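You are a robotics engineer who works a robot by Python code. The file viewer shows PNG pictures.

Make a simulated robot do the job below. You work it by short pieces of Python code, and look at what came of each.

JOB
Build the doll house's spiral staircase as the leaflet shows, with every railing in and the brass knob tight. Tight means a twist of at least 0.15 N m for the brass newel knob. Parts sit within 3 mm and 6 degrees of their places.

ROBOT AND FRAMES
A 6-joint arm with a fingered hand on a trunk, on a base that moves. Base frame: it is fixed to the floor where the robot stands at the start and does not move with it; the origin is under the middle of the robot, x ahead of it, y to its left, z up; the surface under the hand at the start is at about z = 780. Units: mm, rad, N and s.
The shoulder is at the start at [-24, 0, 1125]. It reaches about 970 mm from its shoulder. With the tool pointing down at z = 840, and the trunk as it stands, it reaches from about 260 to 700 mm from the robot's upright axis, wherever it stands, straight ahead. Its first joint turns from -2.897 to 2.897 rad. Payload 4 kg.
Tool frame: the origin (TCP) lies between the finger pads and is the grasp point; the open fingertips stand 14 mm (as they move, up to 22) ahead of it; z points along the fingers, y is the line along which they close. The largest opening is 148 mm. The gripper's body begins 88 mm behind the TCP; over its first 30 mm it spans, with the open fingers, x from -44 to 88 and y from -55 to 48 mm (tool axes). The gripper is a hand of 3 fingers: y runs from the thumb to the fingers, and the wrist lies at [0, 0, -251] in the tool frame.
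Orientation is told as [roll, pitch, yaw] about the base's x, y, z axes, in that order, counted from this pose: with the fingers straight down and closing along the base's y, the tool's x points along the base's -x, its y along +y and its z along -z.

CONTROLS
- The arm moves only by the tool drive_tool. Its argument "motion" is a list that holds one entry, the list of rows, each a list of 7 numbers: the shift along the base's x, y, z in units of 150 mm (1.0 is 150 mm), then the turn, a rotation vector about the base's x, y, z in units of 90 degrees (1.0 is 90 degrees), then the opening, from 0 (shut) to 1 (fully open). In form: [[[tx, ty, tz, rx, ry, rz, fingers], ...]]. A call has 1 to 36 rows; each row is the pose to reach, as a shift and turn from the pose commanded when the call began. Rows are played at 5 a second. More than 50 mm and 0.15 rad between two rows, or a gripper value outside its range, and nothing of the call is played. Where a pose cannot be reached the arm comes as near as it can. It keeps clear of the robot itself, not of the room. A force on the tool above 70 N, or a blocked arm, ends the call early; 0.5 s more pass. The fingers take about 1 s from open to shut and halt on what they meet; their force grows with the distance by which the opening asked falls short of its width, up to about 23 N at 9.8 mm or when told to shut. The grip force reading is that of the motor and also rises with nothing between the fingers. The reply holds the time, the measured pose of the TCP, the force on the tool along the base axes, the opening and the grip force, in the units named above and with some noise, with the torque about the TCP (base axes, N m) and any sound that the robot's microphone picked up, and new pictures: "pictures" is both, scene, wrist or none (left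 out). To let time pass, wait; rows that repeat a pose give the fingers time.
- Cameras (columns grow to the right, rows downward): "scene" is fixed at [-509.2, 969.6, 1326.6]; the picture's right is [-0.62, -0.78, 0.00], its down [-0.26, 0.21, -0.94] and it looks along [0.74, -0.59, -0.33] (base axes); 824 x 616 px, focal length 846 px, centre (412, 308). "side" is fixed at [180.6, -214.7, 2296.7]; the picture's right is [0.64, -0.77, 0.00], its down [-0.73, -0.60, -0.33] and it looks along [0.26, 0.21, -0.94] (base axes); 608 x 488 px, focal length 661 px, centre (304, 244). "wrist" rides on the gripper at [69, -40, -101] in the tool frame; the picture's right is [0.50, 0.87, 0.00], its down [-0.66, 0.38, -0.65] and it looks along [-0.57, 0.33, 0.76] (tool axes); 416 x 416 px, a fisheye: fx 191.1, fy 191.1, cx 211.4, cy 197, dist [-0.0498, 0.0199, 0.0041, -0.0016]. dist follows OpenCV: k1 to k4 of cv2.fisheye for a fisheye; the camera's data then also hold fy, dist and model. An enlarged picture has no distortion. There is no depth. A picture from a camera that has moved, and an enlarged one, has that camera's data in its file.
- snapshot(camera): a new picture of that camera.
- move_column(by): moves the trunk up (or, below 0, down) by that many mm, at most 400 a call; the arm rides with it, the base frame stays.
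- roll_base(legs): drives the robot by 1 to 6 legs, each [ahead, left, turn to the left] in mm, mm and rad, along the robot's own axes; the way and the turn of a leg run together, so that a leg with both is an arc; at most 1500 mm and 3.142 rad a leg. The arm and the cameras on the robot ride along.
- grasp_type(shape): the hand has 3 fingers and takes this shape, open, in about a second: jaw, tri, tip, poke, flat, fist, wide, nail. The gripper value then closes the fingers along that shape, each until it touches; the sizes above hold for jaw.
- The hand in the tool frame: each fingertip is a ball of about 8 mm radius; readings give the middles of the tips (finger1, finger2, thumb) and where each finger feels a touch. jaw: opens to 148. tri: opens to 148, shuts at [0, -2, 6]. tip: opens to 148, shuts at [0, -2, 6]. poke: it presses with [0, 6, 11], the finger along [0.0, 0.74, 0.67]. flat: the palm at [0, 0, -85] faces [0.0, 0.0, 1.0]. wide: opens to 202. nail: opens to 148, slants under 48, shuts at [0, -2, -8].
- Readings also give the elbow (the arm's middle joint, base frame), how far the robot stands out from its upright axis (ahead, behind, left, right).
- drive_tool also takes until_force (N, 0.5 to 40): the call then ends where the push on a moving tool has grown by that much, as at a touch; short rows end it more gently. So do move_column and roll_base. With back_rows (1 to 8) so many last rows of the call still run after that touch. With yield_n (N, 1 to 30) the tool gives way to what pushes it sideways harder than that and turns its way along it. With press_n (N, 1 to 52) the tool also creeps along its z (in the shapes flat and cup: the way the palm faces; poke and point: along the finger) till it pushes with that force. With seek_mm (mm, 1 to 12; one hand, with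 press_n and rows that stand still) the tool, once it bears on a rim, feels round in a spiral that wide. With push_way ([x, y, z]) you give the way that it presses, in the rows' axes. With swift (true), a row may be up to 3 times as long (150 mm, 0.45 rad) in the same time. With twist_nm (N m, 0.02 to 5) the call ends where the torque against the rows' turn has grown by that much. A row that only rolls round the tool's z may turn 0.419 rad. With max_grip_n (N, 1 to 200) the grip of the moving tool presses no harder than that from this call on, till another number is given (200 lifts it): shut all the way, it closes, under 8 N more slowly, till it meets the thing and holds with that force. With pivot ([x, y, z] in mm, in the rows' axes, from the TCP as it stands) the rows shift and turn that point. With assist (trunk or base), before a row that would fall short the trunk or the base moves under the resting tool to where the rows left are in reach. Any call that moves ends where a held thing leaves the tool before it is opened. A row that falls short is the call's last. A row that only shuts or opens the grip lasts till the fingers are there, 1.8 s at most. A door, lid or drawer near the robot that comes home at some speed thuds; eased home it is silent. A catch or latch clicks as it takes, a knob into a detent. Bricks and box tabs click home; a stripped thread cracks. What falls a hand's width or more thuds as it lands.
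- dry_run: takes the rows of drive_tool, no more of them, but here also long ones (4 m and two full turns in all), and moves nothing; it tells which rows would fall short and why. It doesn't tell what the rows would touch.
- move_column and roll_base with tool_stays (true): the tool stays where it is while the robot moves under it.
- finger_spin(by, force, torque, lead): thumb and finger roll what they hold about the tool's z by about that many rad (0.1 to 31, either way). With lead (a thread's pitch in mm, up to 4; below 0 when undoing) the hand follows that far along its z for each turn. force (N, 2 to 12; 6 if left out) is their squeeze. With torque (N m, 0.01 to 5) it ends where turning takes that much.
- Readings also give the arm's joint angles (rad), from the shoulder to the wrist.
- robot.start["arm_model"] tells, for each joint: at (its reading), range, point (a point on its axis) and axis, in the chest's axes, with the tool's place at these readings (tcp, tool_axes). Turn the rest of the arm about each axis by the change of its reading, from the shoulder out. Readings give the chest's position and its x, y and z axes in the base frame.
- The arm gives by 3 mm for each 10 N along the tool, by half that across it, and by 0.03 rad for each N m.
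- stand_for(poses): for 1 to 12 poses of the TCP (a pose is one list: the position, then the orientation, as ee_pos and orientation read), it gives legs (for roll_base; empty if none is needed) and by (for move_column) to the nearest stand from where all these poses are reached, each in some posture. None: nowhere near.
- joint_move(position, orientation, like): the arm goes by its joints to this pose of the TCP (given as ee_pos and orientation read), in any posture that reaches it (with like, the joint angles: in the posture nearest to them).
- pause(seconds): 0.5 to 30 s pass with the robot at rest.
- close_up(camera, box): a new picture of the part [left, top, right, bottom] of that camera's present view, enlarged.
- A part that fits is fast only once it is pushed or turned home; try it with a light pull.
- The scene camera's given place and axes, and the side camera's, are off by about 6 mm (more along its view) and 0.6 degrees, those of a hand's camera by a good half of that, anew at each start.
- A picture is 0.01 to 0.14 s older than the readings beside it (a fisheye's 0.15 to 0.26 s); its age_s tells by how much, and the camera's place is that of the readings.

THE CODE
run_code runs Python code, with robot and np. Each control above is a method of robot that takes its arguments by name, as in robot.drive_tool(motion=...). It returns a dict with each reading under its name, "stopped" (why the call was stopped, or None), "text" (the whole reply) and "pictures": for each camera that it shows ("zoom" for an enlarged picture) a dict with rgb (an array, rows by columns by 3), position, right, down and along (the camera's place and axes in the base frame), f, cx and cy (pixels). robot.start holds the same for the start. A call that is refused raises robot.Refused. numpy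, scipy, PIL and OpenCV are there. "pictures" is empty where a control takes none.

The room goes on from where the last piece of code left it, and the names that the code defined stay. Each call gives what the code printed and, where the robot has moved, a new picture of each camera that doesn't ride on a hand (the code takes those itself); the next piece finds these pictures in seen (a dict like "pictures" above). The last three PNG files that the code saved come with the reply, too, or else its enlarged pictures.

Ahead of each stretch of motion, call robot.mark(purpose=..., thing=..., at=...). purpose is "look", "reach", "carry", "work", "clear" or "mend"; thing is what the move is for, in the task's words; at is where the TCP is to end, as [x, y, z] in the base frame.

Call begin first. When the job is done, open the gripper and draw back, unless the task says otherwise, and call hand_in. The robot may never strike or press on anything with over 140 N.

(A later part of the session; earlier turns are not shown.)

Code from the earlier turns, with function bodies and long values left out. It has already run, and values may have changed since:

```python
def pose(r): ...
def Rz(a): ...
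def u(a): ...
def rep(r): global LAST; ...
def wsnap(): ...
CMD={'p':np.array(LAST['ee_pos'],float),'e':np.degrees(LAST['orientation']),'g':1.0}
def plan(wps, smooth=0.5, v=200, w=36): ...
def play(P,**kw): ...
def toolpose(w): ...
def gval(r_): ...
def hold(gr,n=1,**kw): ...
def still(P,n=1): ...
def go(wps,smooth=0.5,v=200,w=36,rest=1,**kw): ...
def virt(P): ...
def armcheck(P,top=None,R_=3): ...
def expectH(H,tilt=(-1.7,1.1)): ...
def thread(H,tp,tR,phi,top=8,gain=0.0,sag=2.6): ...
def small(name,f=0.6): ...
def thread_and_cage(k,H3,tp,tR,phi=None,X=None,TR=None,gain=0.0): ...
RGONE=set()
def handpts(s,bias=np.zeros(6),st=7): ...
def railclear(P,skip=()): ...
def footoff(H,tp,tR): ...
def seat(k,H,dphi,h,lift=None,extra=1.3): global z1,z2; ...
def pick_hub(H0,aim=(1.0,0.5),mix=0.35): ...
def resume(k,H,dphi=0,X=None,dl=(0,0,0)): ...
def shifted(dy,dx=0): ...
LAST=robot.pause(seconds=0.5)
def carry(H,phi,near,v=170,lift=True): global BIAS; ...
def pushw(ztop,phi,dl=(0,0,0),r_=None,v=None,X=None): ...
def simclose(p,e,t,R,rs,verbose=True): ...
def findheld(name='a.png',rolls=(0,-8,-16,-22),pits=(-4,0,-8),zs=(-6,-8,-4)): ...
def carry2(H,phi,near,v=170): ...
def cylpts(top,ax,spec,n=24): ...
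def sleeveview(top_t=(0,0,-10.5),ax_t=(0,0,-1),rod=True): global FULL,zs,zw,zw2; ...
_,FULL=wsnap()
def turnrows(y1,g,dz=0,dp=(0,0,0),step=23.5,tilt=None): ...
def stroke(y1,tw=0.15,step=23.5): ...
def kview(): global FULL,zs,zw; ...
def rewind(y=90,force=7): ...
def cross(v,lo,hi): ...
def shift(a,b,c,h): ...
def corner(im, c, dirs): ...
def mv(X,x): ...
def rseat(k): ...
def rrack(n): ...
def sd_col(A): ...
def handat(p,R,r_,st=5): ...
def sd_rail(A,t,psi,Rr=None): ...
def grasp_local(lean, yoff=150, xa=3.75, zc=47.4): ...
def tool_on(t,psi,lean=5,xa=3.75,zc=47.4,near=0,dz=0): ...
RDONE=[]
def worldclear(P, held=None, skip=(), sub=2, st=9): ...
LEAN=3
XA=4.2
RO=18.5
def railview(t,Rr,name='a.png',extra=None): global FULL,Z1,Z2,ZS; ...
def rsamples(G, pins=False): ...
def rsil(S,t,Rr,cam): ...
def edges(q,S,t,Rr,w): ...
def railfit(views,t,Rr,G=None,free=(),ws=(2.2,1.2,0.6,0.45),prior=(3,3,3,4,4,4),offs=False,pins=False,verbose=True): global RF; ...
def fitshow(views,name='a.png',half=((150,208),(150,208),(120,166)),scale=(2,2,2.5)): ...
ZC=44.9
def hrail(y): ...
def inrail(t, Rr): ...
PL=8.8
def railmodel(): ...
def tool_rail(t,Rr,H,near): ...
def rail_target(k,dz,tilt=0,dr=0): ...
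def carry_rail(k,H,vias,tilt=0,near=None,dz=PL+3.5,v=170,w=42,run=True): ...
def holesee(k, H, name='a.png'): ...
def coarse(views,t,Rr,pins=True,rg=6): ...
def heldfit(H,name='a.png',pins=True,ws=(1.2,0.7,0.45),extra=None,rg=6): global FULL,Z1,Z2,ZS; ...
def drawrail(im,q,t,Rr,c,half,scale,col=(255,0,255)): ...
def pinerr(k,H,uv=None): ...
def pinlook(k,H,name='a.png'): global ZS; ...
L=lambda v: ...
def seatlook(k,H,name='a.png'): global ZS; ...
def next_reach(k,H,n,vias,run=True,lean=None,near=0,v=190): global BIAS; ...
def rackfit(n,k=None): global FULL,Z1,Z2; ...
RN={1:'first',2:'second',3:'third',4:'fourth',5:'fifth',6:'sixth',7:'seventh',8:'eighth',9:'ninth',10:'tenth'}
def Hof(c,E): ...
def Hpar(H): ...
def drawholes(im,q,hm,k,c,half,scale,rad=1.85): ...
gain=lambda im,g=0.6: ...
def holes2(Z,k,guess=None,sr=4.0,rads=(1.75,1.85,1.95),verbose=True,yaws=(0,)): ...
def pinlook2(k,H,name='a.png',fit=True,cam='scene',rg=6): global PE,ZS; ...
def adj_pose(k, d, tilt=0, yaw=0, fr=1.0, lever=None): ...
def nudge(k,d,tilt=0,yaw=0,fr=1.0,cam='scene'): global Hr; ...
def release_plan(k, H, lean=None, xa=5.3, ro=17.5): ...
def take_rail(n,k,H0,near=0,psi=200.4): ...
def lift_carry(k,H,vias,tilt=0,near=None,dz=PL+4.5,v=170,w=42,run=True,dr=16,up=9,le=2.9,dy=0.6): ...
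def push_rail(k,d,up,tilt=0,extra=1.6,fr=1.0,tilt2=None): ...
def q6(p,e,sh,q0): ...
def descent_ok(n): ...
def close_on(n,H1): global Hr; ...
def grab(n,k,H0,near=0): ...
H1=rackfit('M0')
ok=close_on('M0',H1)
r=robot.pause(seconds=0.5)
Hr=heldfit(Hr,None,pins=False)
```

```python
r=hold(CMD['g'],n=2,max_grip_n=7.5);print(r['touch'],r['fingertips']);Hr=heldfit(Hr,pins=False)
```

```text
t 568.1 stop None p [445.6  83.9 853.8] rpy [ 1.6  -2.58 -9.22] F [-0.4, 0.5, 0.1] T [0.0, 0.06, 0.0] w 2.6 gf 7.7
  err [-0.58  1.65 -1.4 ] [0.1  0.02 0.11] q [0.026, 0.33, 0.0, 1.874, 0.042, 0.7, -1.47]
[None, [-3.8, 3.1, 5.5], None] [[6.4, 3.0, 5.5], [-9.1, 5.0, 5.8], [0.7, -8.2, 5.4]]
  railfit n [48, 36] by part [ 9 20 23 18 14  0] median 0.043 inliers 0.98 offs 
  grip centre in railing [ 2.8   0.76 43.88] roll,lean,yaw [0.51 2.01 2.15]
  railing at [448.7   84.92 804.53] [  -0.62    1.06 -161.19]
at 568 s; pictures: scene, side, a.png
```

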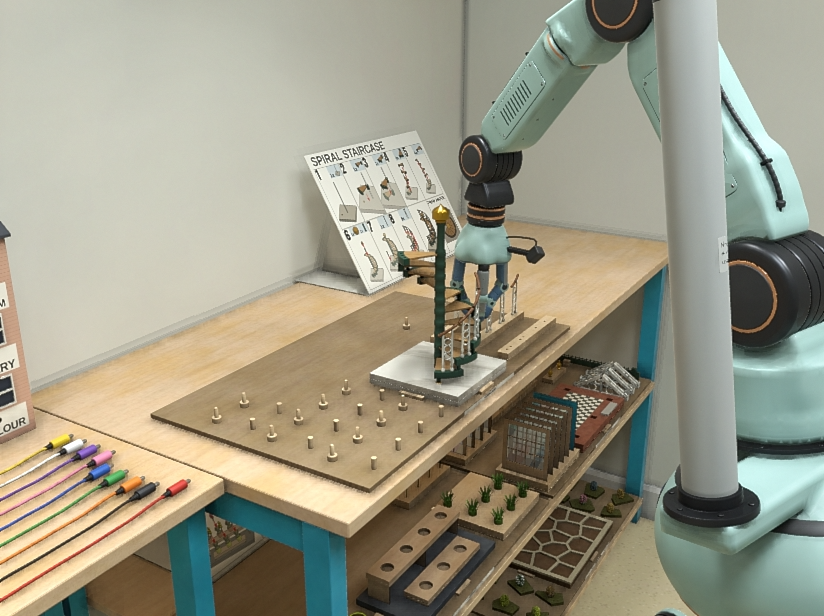

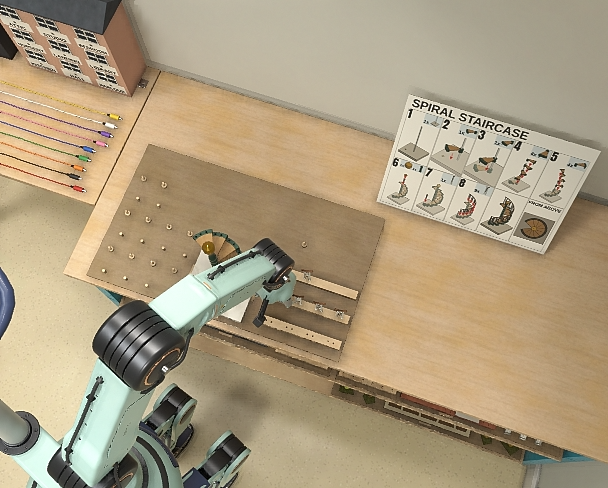

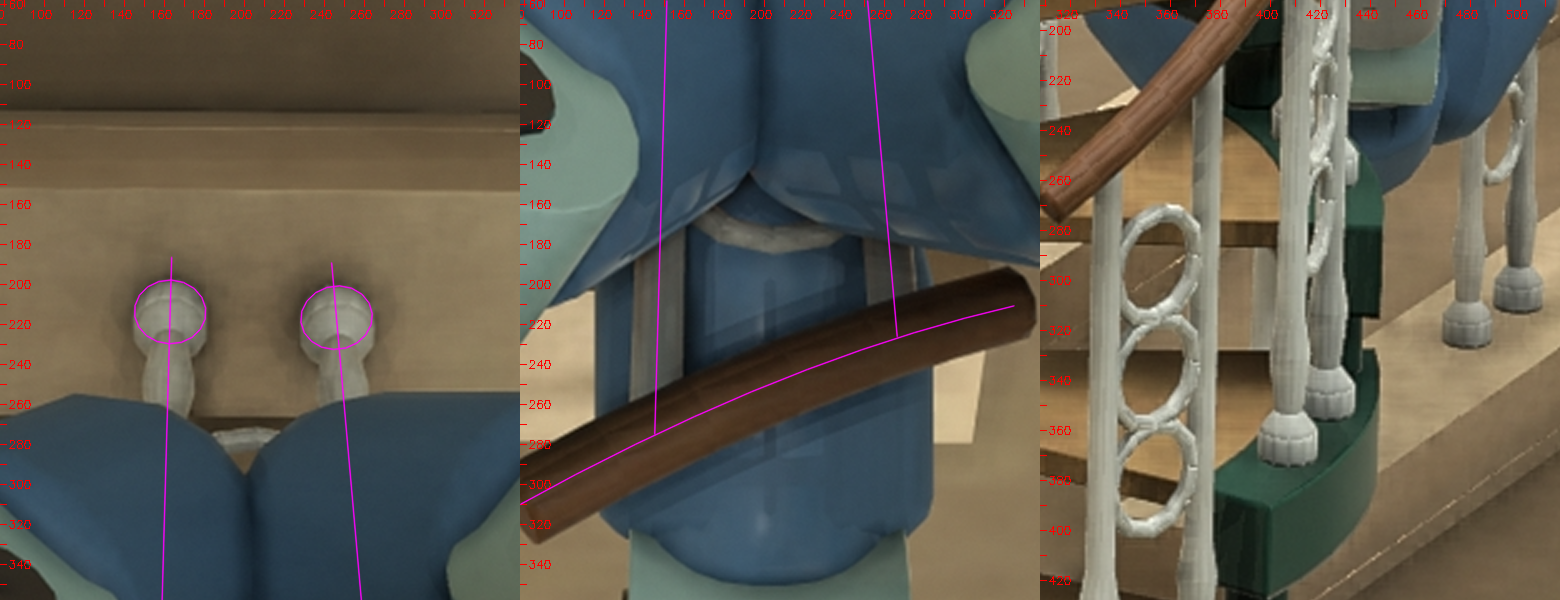

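```python
robot.mark(purpose='carry',thing=RN[5]+' railing',at=(rseat(5)[0]+[0,0,60]).tolist())
r=go([(CMD['p']+[0,0,6],None,None,25)],smooth=0.05);print(r['touch'],r['fingertips']);Hr=heldfit(Hr,pins=True)
```

```text
t 568.8 stop None p [446.9  82.6 860. ] rpy [ 1.55 -2.69 -9.22] F [0.0, -1.0, -0.3] T [-0.01, -0.02, -0.01] w 2.6 gf 7.0
  err [ 0.72  0.35 -1.2 ] [ 0.05 -0.1   0.11] q [0.026, 0.319, 0.0, 1.871, 0.04, 0.712, -1.468]
[None, [-4.4, 1.3, 5.1], None] [[5.8, 1.8, 6.1], [-7.8, 4.7, 5.7], [0.7, -8.2, 5.4]]
  railfit n [51, 38] by part [ 8 20 20 21 16  4] median 0.048 inliers 0.9 offs 
  grip centre in railing [ 2.6   0.97 43.63] roll,lean,yaw [0.21 2.37 1.17]
  railing at [448.03  85.68 811.85] [  -0.33    0.78 -160.32]
at 569 s; pictures: scene, side, a.png
```

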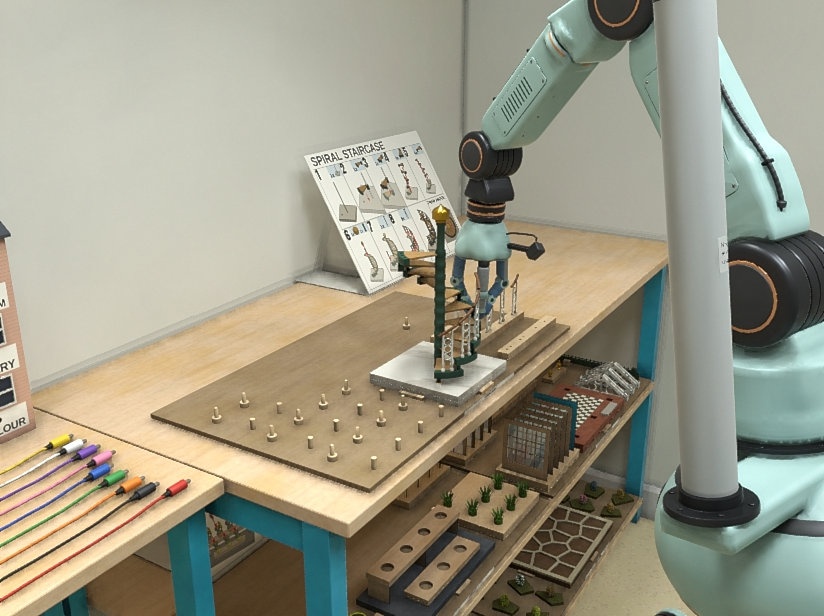

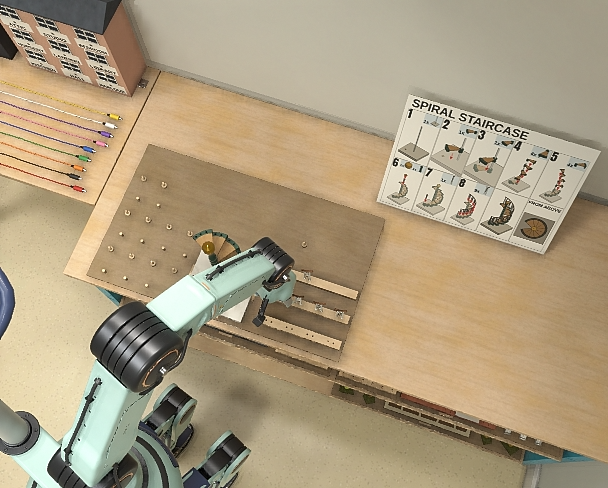

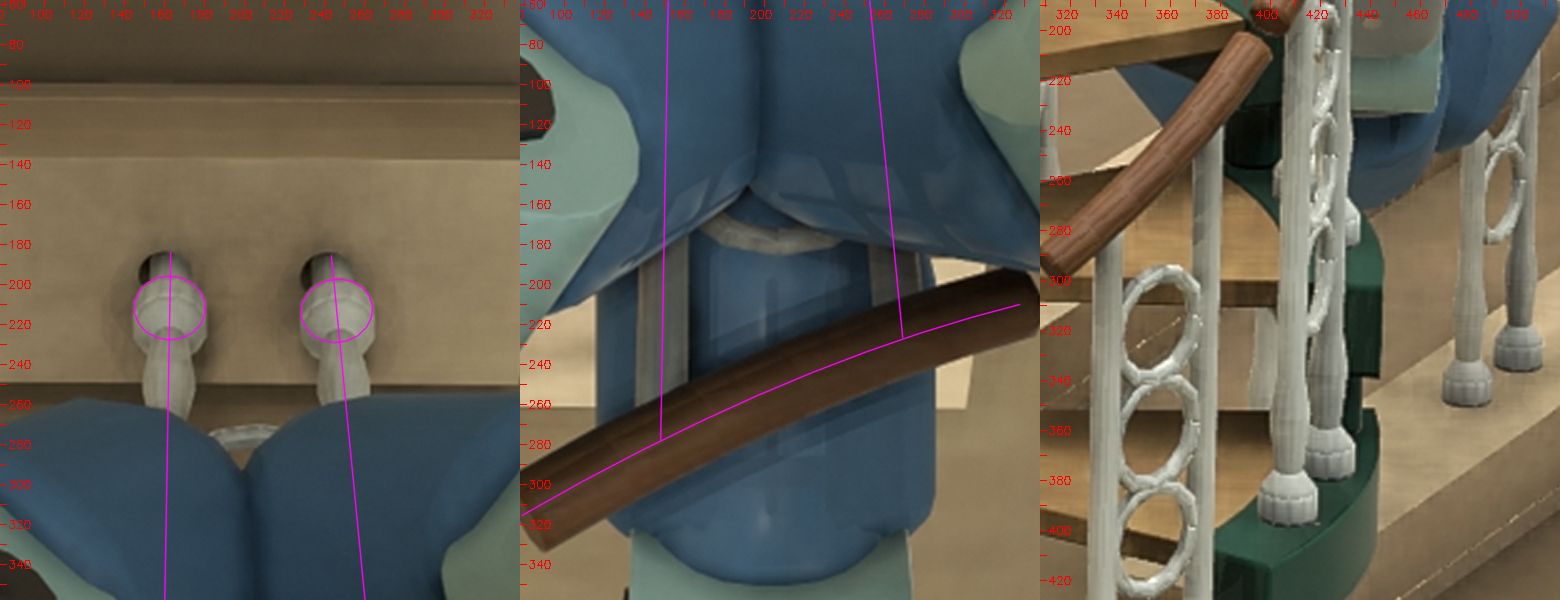

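```python
He=lift_carry(5,Hr,[(291,130,945),(282,105,980)],tilt=1.5,dz=PL+4.5)
if He is not None: Hr=pinlook2(5,He);print(LAST['touch'])
```

```text
arm-rod 88.0 ik res 0.0 q min [-0.09  0.09  0.    1.81  0.04  0.73 -2.63] max [ 0.03  0.31  0.    1.89  0.08  1.   -1.46]
17 least: col, treads, set, rack, held-stair, held-rails [ 6.9 11.7  4.5 21.5  2.2  8.3] before the last 5 [44.6 29.6 39.6 21.5 31.4 27.9]
t 572.5 stop None p [396.4 146.5 958.8] rpy [ 1.78 -4.24 62.57] F [0.2, -1.3, 0.0] T [-0.04, 0.01, -0.01] w 2.6 gf 7.6
  err [-1.56  0.24 -0.18] [ 0.11 -0.12 -0.  ] q [-0.091, 0.093, 0.0, 1.901, 0.077, 0.948, -2.618]
  railfit n [41, 52] by part [16 15 14 27 17  4] median 0.039 inliers 0.8 offs 
  grip centre in railing [ 3.14  1.01 44.25] roll,lean,yaw [0.75 2.77 1.32]
  railing at [395.82 151.19 909.15] [ -0.22   1.85 -88.77]
  holes [(52.9, 1.75, 0), (53.5, 1.85, 0), (51.2, 1.95, 0)] seen points [45 45] off (out,along) [1.4 0.4]
  TIP-HOLE (out,along,up) [-1.77 -0.6   2.48] with depth bias [-2.74 -0.65  0.85] railing roll,tilt,yaw [-0.22  1.85 -0.84] ray [-0.51 -0.03 -0.86]
[None, [-4.1, 2.1, 4.3], None]
at 573 s; pictures: scene, side, a.png
```

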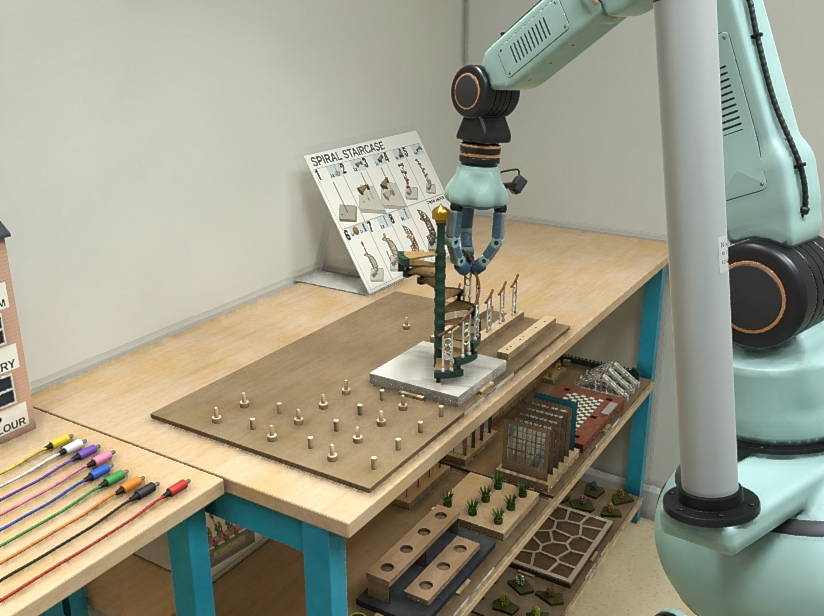

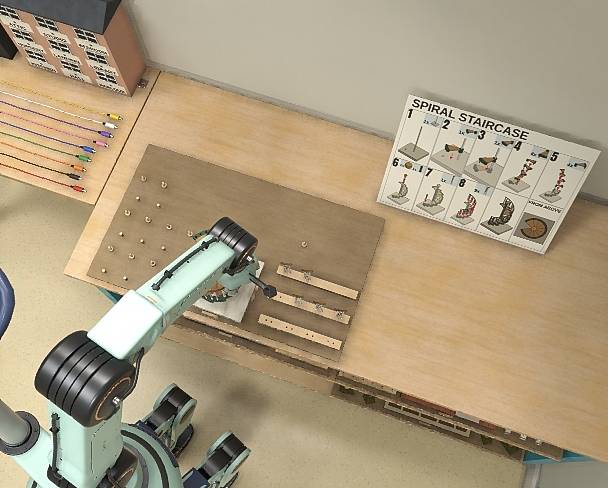

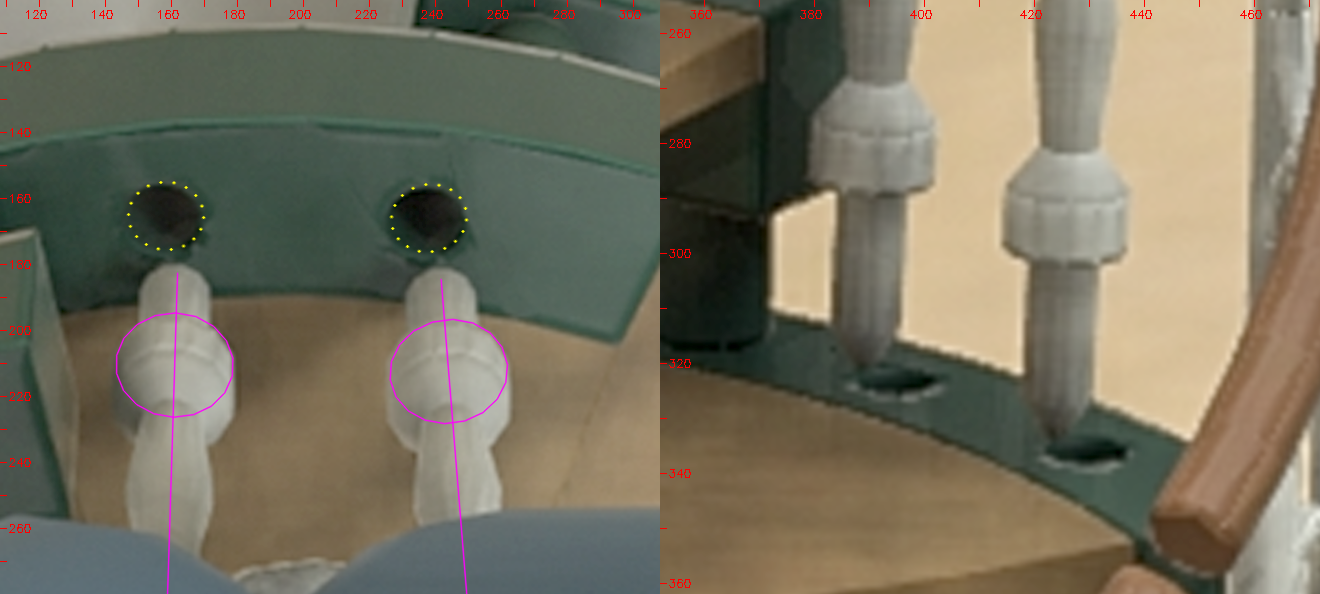

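```python
nudge(5,[2.1,0.5,0.2],tilt=0.8)
```

```text
[ 6.9 11.7  4.7 47.   2.   8.7] [ 0.39 -1.01  0.29] [-0.7   0.82  0.88]
t 573.3 stop None p [397.9 145.1 957.7] rpy [ 1.15 -3.32 63.25] F [0.1, -0.9, 1.0] T [-0.02, 0.05, -0.02] w 2.6 gf 7.2
  err [-0.45 -0.14 -1.57] [ 0.18 -0.02 -0.19] q [-0.099, 0.093, 0.0, 1.899, 0.051, 0.949, -2.608]
  railfit n [42, 55] by part [17 15 13 26 21  5] median 0.038 inliers 0.77 offs 
  grip centre in railing [ 3.23  1.01 44.32] roll,lean,yaw [0.7  2.85 1.35]
  railing at [396.87 149.44 908.85] [ -0.06   0.5  -87.93]
  holes [(40.4, 1.75, 0), (39.3, 1.85, 0), (37.9, 1.95, 0)] seen points [30 32] off (out,along) [ 1.7 -0.1]
  TIP-HOLE (out,along,up) [-0.07  0.9   2.18] with depth bias [-1.01  0.84  0.53] railing roll,tilt,yaw [-0.06  0.5   0.  ] ray [-0.49 -0.03 -0.87]
at 573 s; pictures: scene, side, a.png
```

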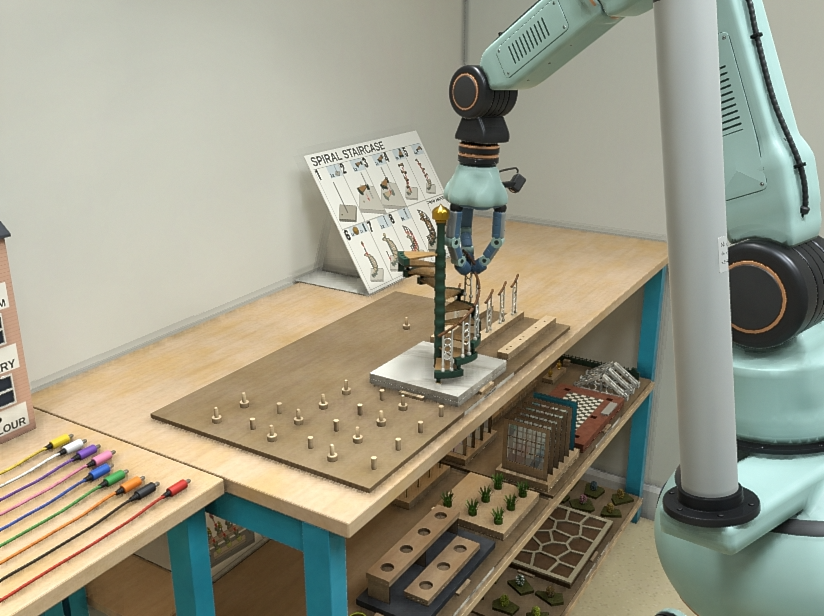

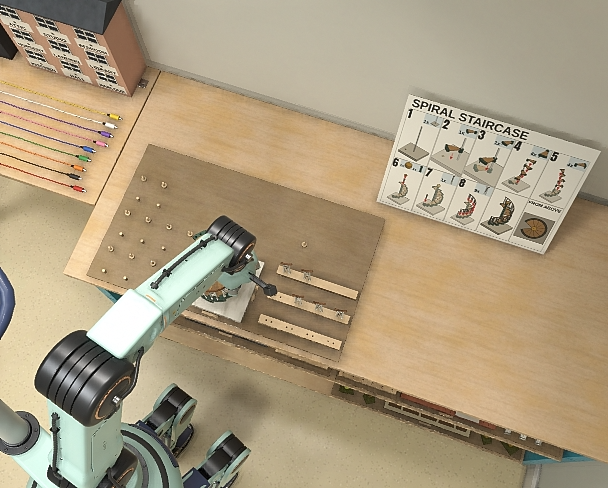

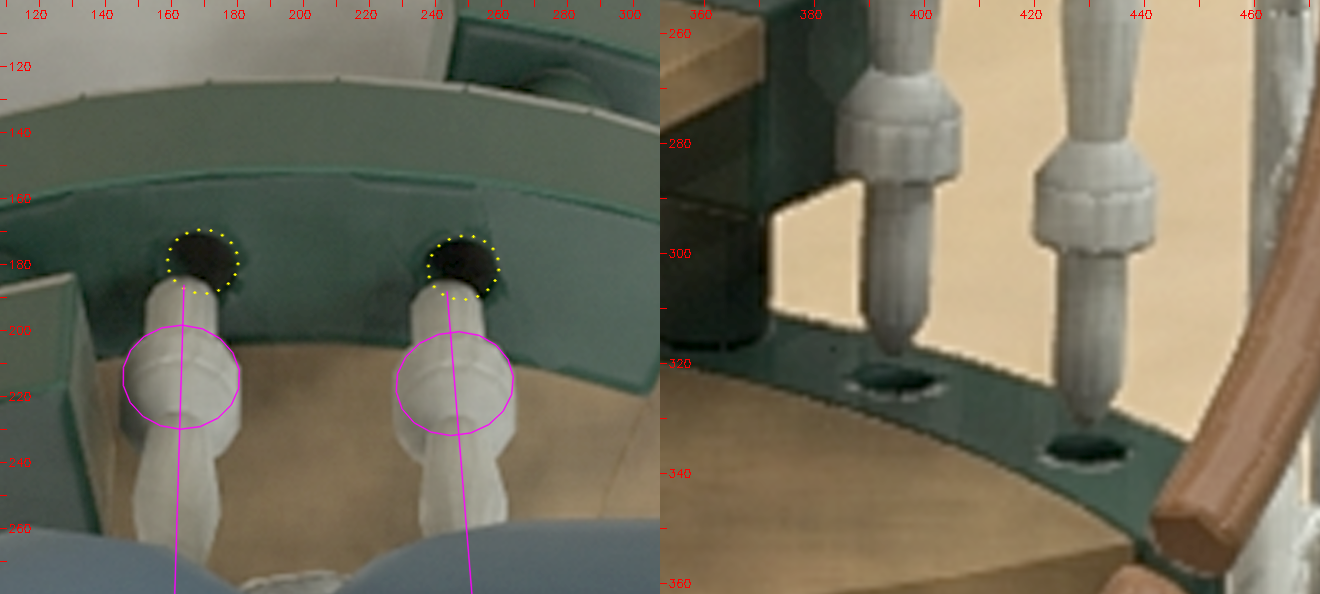

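```python
r=robot.pause(seconds=0.5);rep(r);Hr=pinlook2(5,Hr)
```

```text
t 573.8 stop None p [397.9 145.  957.7] rpy [ 1.15 -3.32 63.25] F [-0.7, -0.3, 0.7] T [0.0, 0.0, 0.02] w 2.6 gf 7.6
  railfit n [41, 54] by part [17 15 13 25 21  4] median 0.039 inliers 0.8 offs 
  grip centre in railing [ 3.25  1.01 44.37] roll,lean,yaw [0.71 2.88 1.39]
  railing at [396.79 149.31 908.88] [ -0.06   0.46 -87.97]
  holes [(30.0, 1.75, 0), (30.2, 1.85, 0), (29.7, 1.95, 0)] seen points [21 23] off (out,along) [0.7 0.3]
  TIP-HOLE (out,along,up) [1.06 0.42 2.21] with depth bias [0.12 0.36 0.56] railing roll,tilt,yaw [-0.06  0.46 -0.04] ray [-0.49 -0.03 -0.87]
at 574 s; pictures: scene, side, a.png
```

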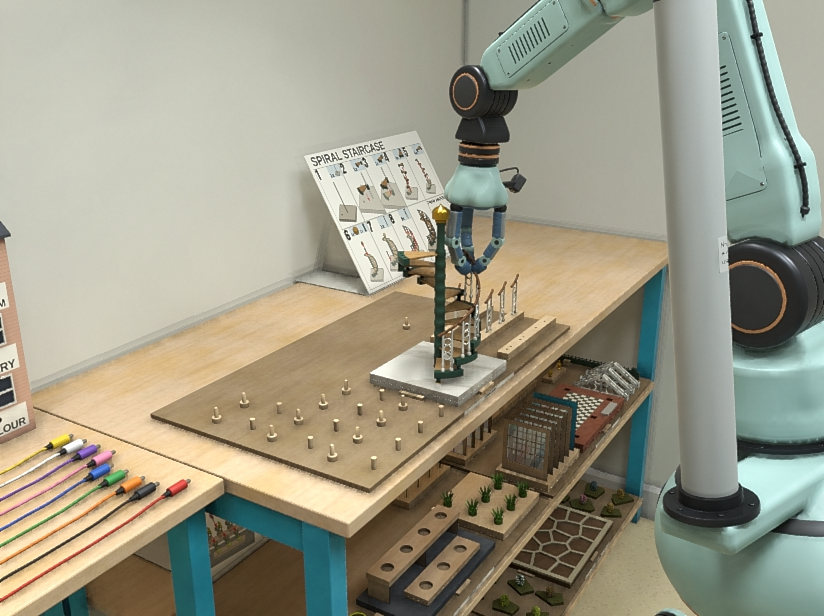

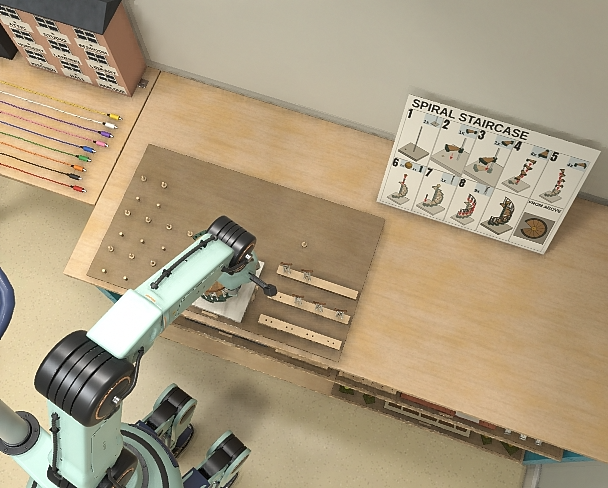

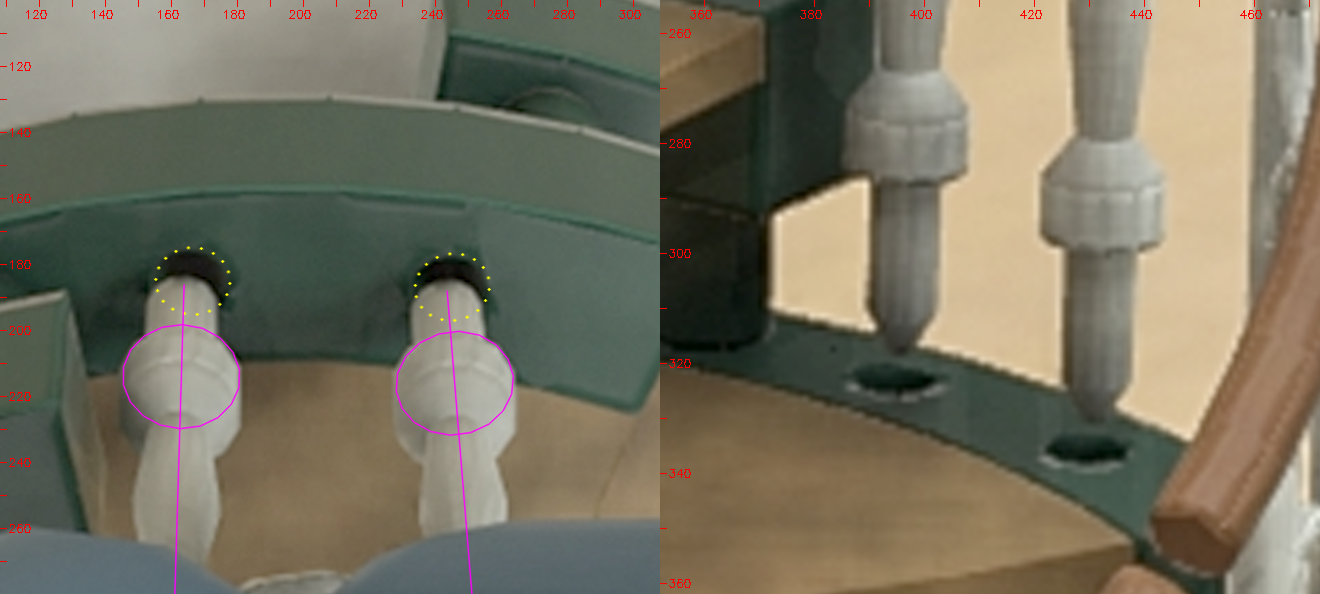

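```python
r=push_rail(5,[-0.2,-0.1],1.2,tilt=0.3,extra=1.8);Hr=seatlook(5,Hr)
```

```text
[ 6.   6.   4.  47.  -4.8  3.2]
t 576.2 stop stopped in row 9: the force on the tool changed by as much as was asked; the commanded pose now lies on the row's line, as far along as the tool got p [396.3 146.3 946.7] rpy [ 1.15 -3.32 63.25] F [-0.1, 0.0, 0.8] T [-0.01, 0.01, 0.01] w 2.7 gf 7.6
t: 576.2
ee_pos: [396.3, 146.3, 946.7]
orientation: [0.02, -0.058, 1.104]
force: [-0.1, 0.0, 0.8]
torque: [-0.01, 0.01, 0.01]
grip_width: 2.7
gripper_force: 7.6
shape: tip
fingertips: [[6.3, 2.4, 5.3], [-7.8, 4.7, 5.7], [0.7, -8.2, 5.4]]
touch: [-, [-4.3, 2.0, 5.1], -]
joint angles: [-0.103, 0.106, 0.0, 1.913, 0.051, 0.92, -2.608]
elbow: [95.4, 98.9, 1373.6]
joints allow a turn about the tool's z 
  railfit n [51, 56] by part [17 20 23 29 18  0] median 0.056 inliers 0.87 offs 
  grip centre in railing [ 2.61  0.97 43.42] roll,lean,yaw [0.68 2.7  1.48]
  railing at [396.29 150.43 899.23] [ -0.07   0.77 -88.13]
  from seat [0.69 0.28 1.37] [-0.07  0.77 -0.2 ] touch [False, True, False]
at 576 s; pictures: scene, side, a.png
```

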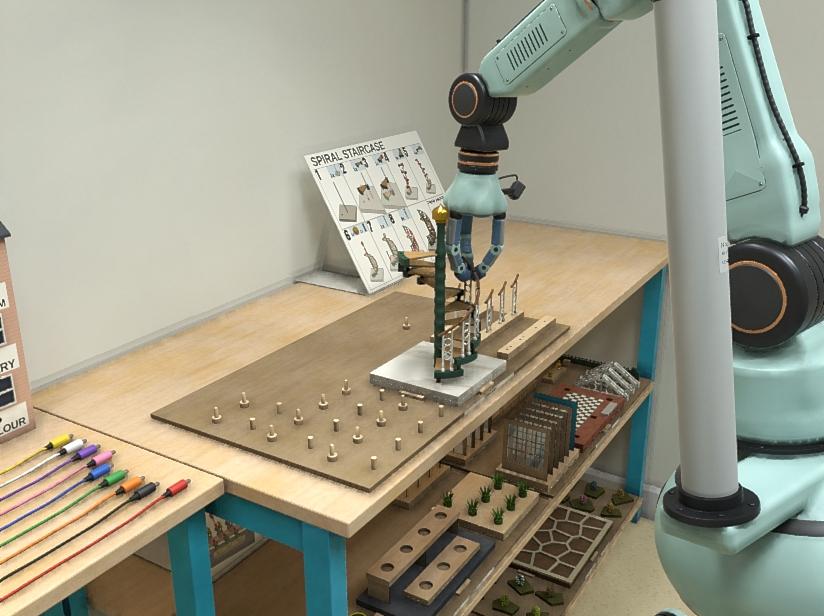

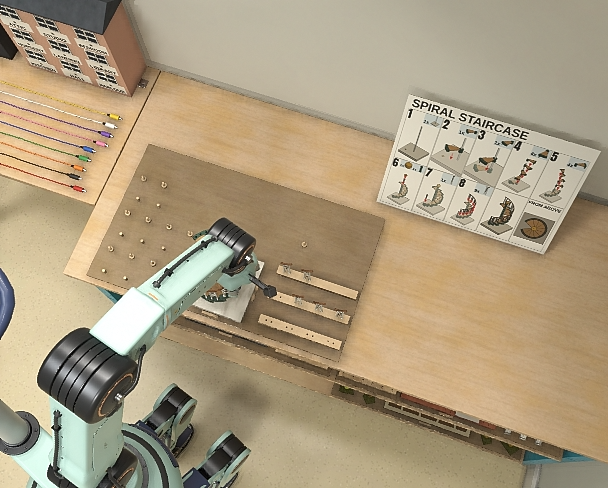

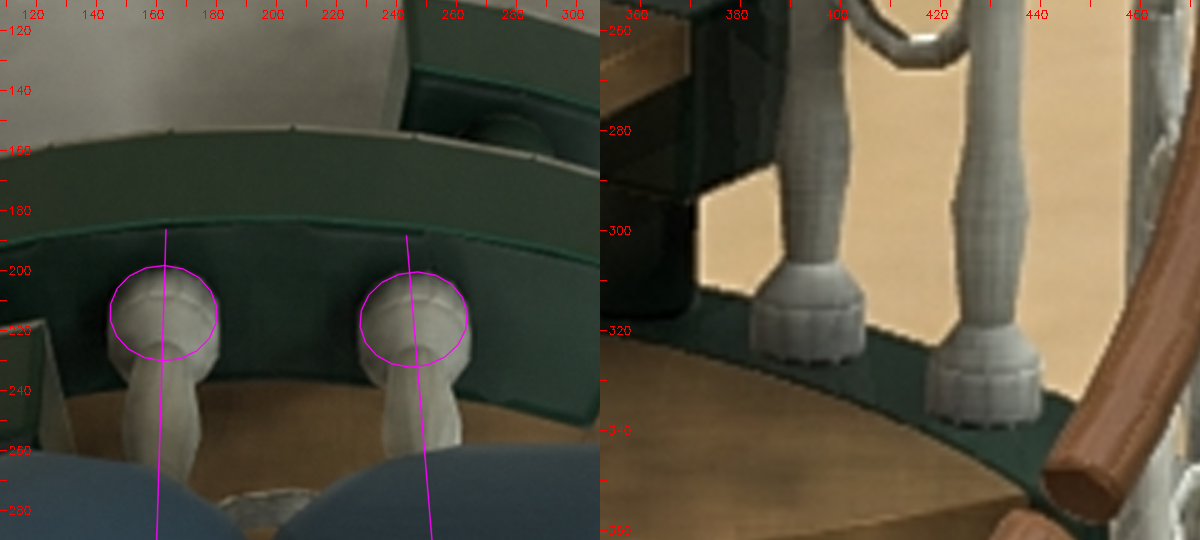

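```python
P1,off=release_plan(5,Hr,lean=11);BIAS=np.r_[-off,0,0,0];RDONE.append(5)
c=virt(P1);P2=plan([(CMD['p']+8*u(rseat(5)[1])+[0,0,12],None,None,80)],0.2);CMD.update(c);P=np.r_[P1,P2]
c1=worldclear(P);BIAS=np.zeros(6);o,Q=armcheck(P);print(c1.T[:3].round(1))
c=virt(P);Pv=plan([(CMD['p']+[0,-95,0],None,None,100)],0.2);c2=worldclear(Pv);CMD.update(c);print(c2.T.round(0))
if c1[1:,:3].min()>1 and c2.min()>8 and np.abs(Q[:,6]).max()<2.95:
    robot.mark(purpose='clear',thing=RN[5]+' railing',at=P[-1,:3].tolist());play(P)
    robot.mark(purpose='reach',thing=RN[6]+' railing',at=tool_on(*rrack('M1'),LEAN,XA,ZC)[0].tolist())
    b0=np.array(LAST['robot x, y, heading']);p0=pose(LAST)[0];r=robot.roll_base(legs=[[0,-95,0]]);rep(r);b1=np.array(r['robot x, y, heading']);print(b0,b1,pose(r)[0]-p0)
    R_=Rz(np.degrees(b1[2]-b0[2]));CMD['p']=np.r_[b1[:2],0]+R_@(CMD['p']-np.r_[b0[:2],0]);CMD['e']=CMD['e']+[0,0,np.degrees(b1[2]-b0[2])];print(CMD,pose(r)[0]-CMD['p'])
```

```text
arm-rod 108.0 ik res 0.0 q min [-0.09  0.05  0.    1.84  0.08  0.92 -2.77] max [ 0.01  0.11  0.    1.92  0.23  1.08 -2.64]
[[ 2.6  3.3  4.8  6.   6.3  3.8  1.9  3.9  7.9]
 [ 2.6  3.3  5.8  9.4 11.7 15.1 18.8 22.4 28.6]
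 [-0.3  2.4  4.   3.1  2.5  5.7 10.3 16.  20.3]]
[[16. 30. 49. 68. 87. 99.]
 [38. 51. 69. 84. 93. 99.]
 [23. 27. 38. 47. 47. 47.]
 [47. 47. 47. 47. 47. 47.]]
t 578.3 stop None p [ 396.3  133.6 1002. ] rpy [ 5.56 -9.57 61.59] F [0.2, 0.3, 0.0] T [-0.03, -0.01, -0.03] w 19.3 gf 0.0
  err [ 0.5  -0.94  1.34] [ 0.01 -0.06 -0.01] q [0.007, 0.051, 0.0, 1.833, 0.218, 1.089, -2.765]
t 580.1 stop None p [ 396.1   42.8 1001.4] rpy [ 5.56 -9.57 61.59] F [0.7, -0.6, 0.2] T [0.0, 0.02, 0.0] w 19.3 gf 0.1
[-9.8 88.2 -0. ] [-11.3   -5.    -0.01] [ -0.2 -90.8  -0.6]
{'p': array([ 394.39,   40.53, 1000.66]), 'e': array([ 5.55, -9.51, 61.49]), 'g': np.float64(0.12837837837837843)} [1.71 2.27 0.74]
at 580 s; pictures: scene, side
```

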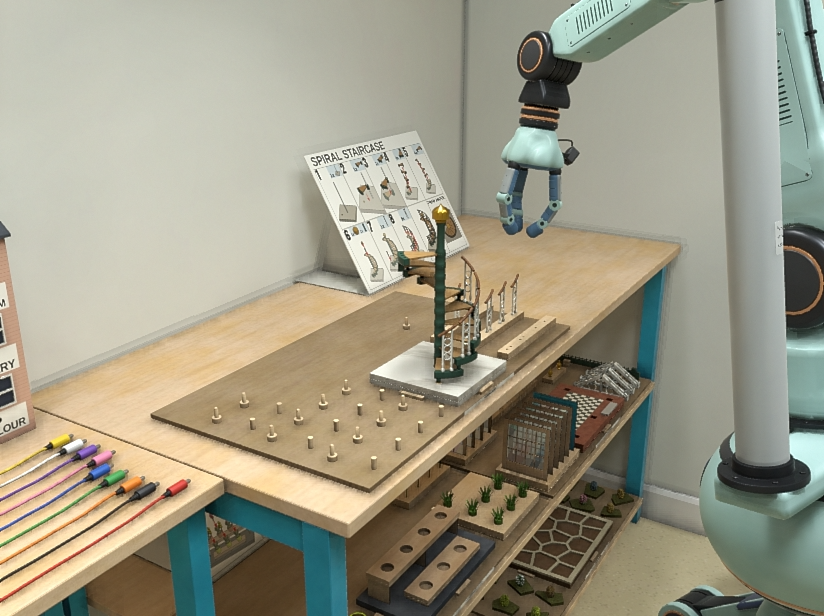

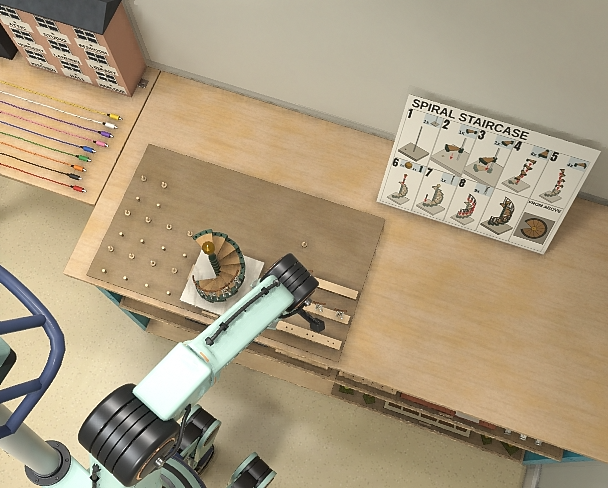

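```python
CMD['p']=np.array([395.6,43.7,1000.66]);CMD['e']=np.array([5.55,-9.51,61.6])
pg,eg=tool_on(*rrack('M1'),LEAN,XA,ZC,near=0);e=CMD['e'].copy()
P=plan([(pg+[-12,0,85],e+(eg-e)*0.85,gval(RO)),(pg+[0,0,62],eg,gval(RO)),(pg+[0,0,42],eg,gval(RO),80)],0.45,v=190,w=42);c=worldclear(P);o,Q=armcheck(P);print(c.min(0))
if c.min()>8:
    play(still(P,2));H0=rackfit('M1',5)
```

```text
arm-rod 145.0 ik res 0.0 q min [-0.07  0.05  0.    1.77  0.    0.82 -2.72] max [ 0.    0.31  0.    1.85  0.21  1.07 -1.34]
[99.   73.36 47.   13.77]
t 582.9 stop None p [464.8  34.4 894.3] rpy [ 1.6  -2.81 -9.17] F [-0.7, 0.3, 0.1] T [-0.01, 0.02, -0.02] w 20.7 gf 0.0
  err [ 2.22 -1.85 -0.29] [ 0.1  -0.21  0.17] q [-0.07, 0.305, 0.0, 1.772, 0.002, 0.824, -1.344]
  railfit n [206, 215] by part [164  40  47  62 108   0] median 0.029 inliers 0.95 offs 
  grip centre in railing [ 2.85  2.24 85.86] roll,lean,yaw [-0.01  2.99  0.71]
  railing at [467.25  38.14 803.91] [0.51 0.32 0.91] [   0.1     0.18 -159.96]
at 583 s; pictures: scene, side, a.png
```

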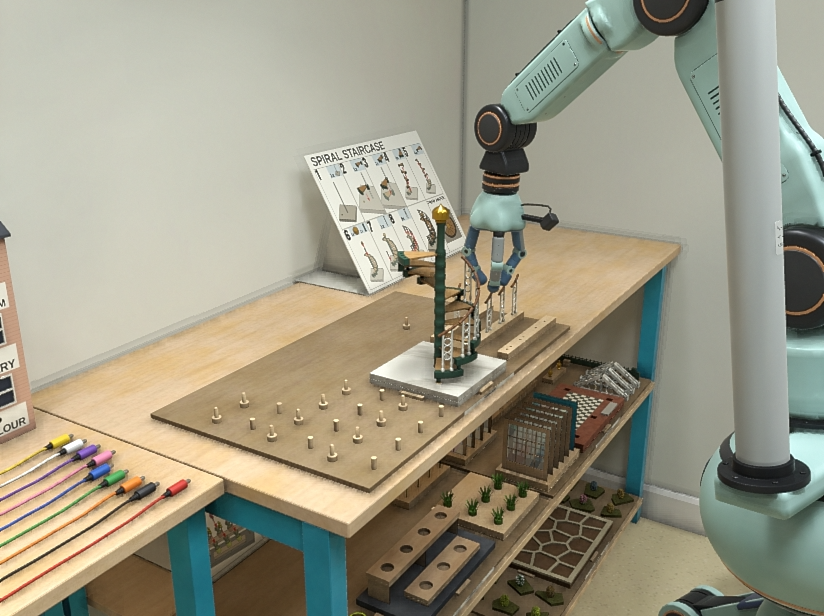

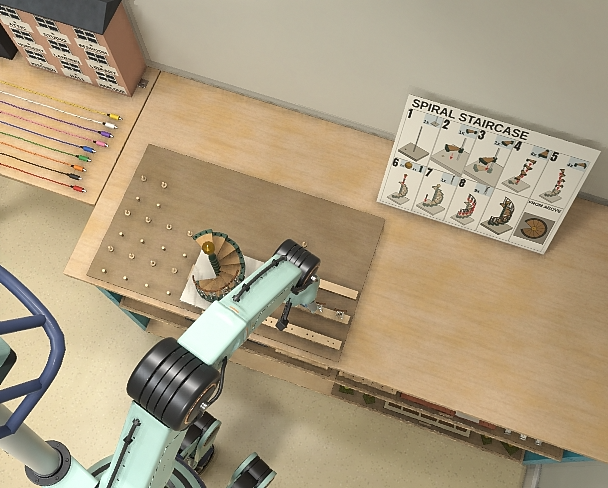

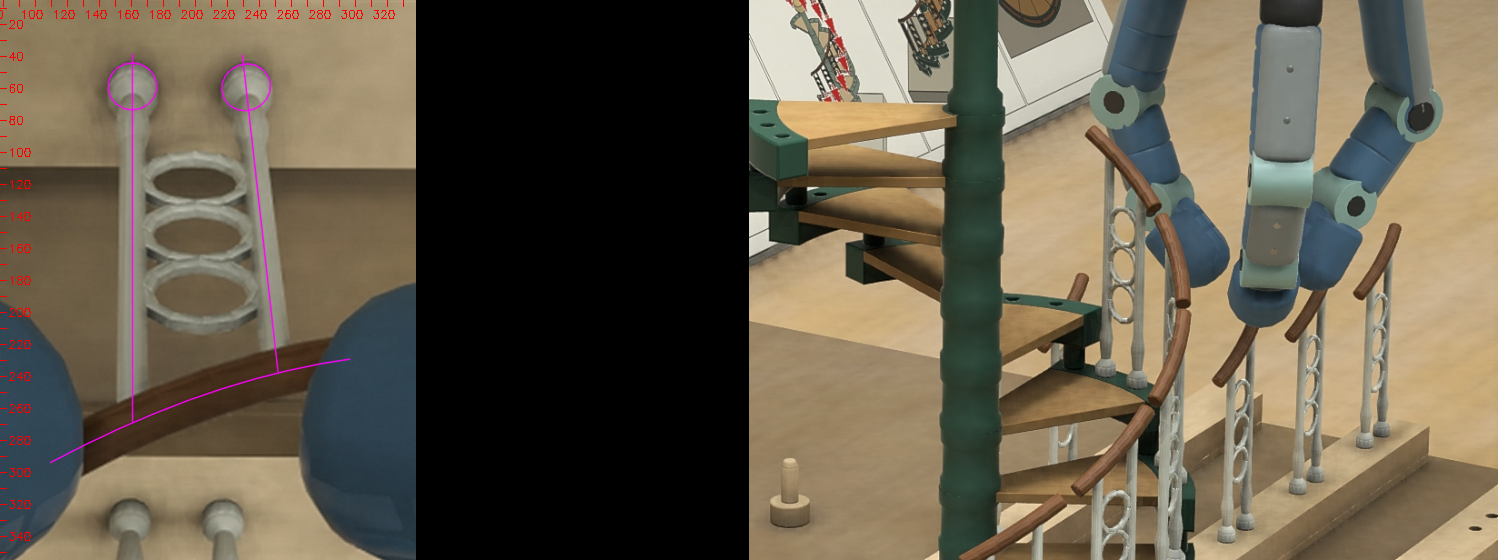

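```python
CMD['p']=CMD['p']+[1.5,-1.2,0]
def take_rail(n,k,H0,near=0,psi=200.4):
    tp,tR=toolpose(FULL);t=tp+tR@H0[0]
    pg,eg=tool_on(t,psi,LEAN,XA,ZC,near=near);d=pg-tp;d[:2]*=0.8;d[2]=854.1-tp[2];print('d',d)
    p=CMD['p'].copy();r=go([(p+d*[1,1,.2],None,None,25),(p+d,None,None,25)],smooth=0.3,until_force=2.5,rest=2)
    return None if r['stopped'] else r
ok=grab('M1',6,H0)
lift_carry(6,Hr,[(296,170,940),(300,112,995)],tilt=2,run=False)
```

```text
descent clear [99.  71.9 47.  10.1]
d [ -1.36   1.26 -40.36]
t 585.5 stop None p [462.4  36.7 854.3] rpy [ 1.6  -2.81 -9.17] F [0.0, -0.2, -0.2] T [-0.02, -0.02, 0.0] w 20.7 gf 0.1
  err [-0.32  0.4   0.06] [ 0.1  -0.21  0.17] q [-0.073, 0.365, 0.0, 1.81, 0.002, 0.726, -1.342]
  railfit n [149, 161] by part [146  20  24  23  97   0] median 0.035 inliers 0.94 offs 
  grip centre in railing [ 4.36  0.09 45.35] roll,lean,yaw [-0.04  3.15  0.97]
  railing at [466.51  37.07 804.31] [-0.23 -0.75  1.31] [   0.08    0.09 -160.14]
ease [0. 0. 0.]
t 586.9 stop None p [462.4  36.8 854.4] rpy [ 1.6  -2.81 -9.17] F [-0.3, -0.3, 0.2] T [0.02, -0.04, 0.01] w 4.4 gf 4.9
  err [-0.32  0.5   0.16] [ 0.1  -0.21  0.17] q [-0.073, 0.365, 0.0, 1.81, 0.002, 0.726, -1.342]
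  railfit n [53, 57] by part [16 20 24 24 26  0] median 0.04 inliers 0.99 offs 
  grip centre in railing [ 2.92  0.33 44.31] roll,lean,yaw [ 0.1   1.77 -1.27]
  railing at [466.1   37.39 805.54] [  -0.03    1.47 -157.9 ]
[[1.8, 4.7, 5.3], [-4.3, 1.4, 5.2], [-3.4, -4.3, 5.8]]
  arm-rod 130.0 ik res 0.0 q min [-0.31  0.22  0.    1.61  0.    0.74 -2.89] max [-0.07  0.36  0.    1.8   0.05  1.13 -1.34]
20 least: col, treads, set, rack, held-stair, held-rails [ 5.3 19.4  4.8 19.   2.2  8.4] before the last 5 [45.6 54.6 34.1 19.  40.  29. ]
[[99. 99. 99. 99. 99. 99. 99. 92. 84. 73. 60. 46. 30. 17.  9.  5.  5.]
 [77. 77. 80. 84. 90. 89. 82. 74. 67. 64. 60. 55. 46. 35. 25. 20. 19.]
 [47. 47. 47. 47. 47. 47. 47. 47. 47. 47. 43. 34. 22. 13. 10.  6.  5.]
 [19. 24. 34. 46. 47. 47. 47. 47. 47. 47. 47. 47. 47. 47. 47. 47. 47.]
 [99. 99. 99. 98. 96. 94. 85. 75. 66. 57. 50. 40. 25. 11.  3.  2.  2.]
 [29. 30. 33. 37. 44. 49. 51. 52. 57. 61. 53. 42. 29. 17. 11.  9.  8.]]
at 587 s; pictures: scene, side, a.png
```

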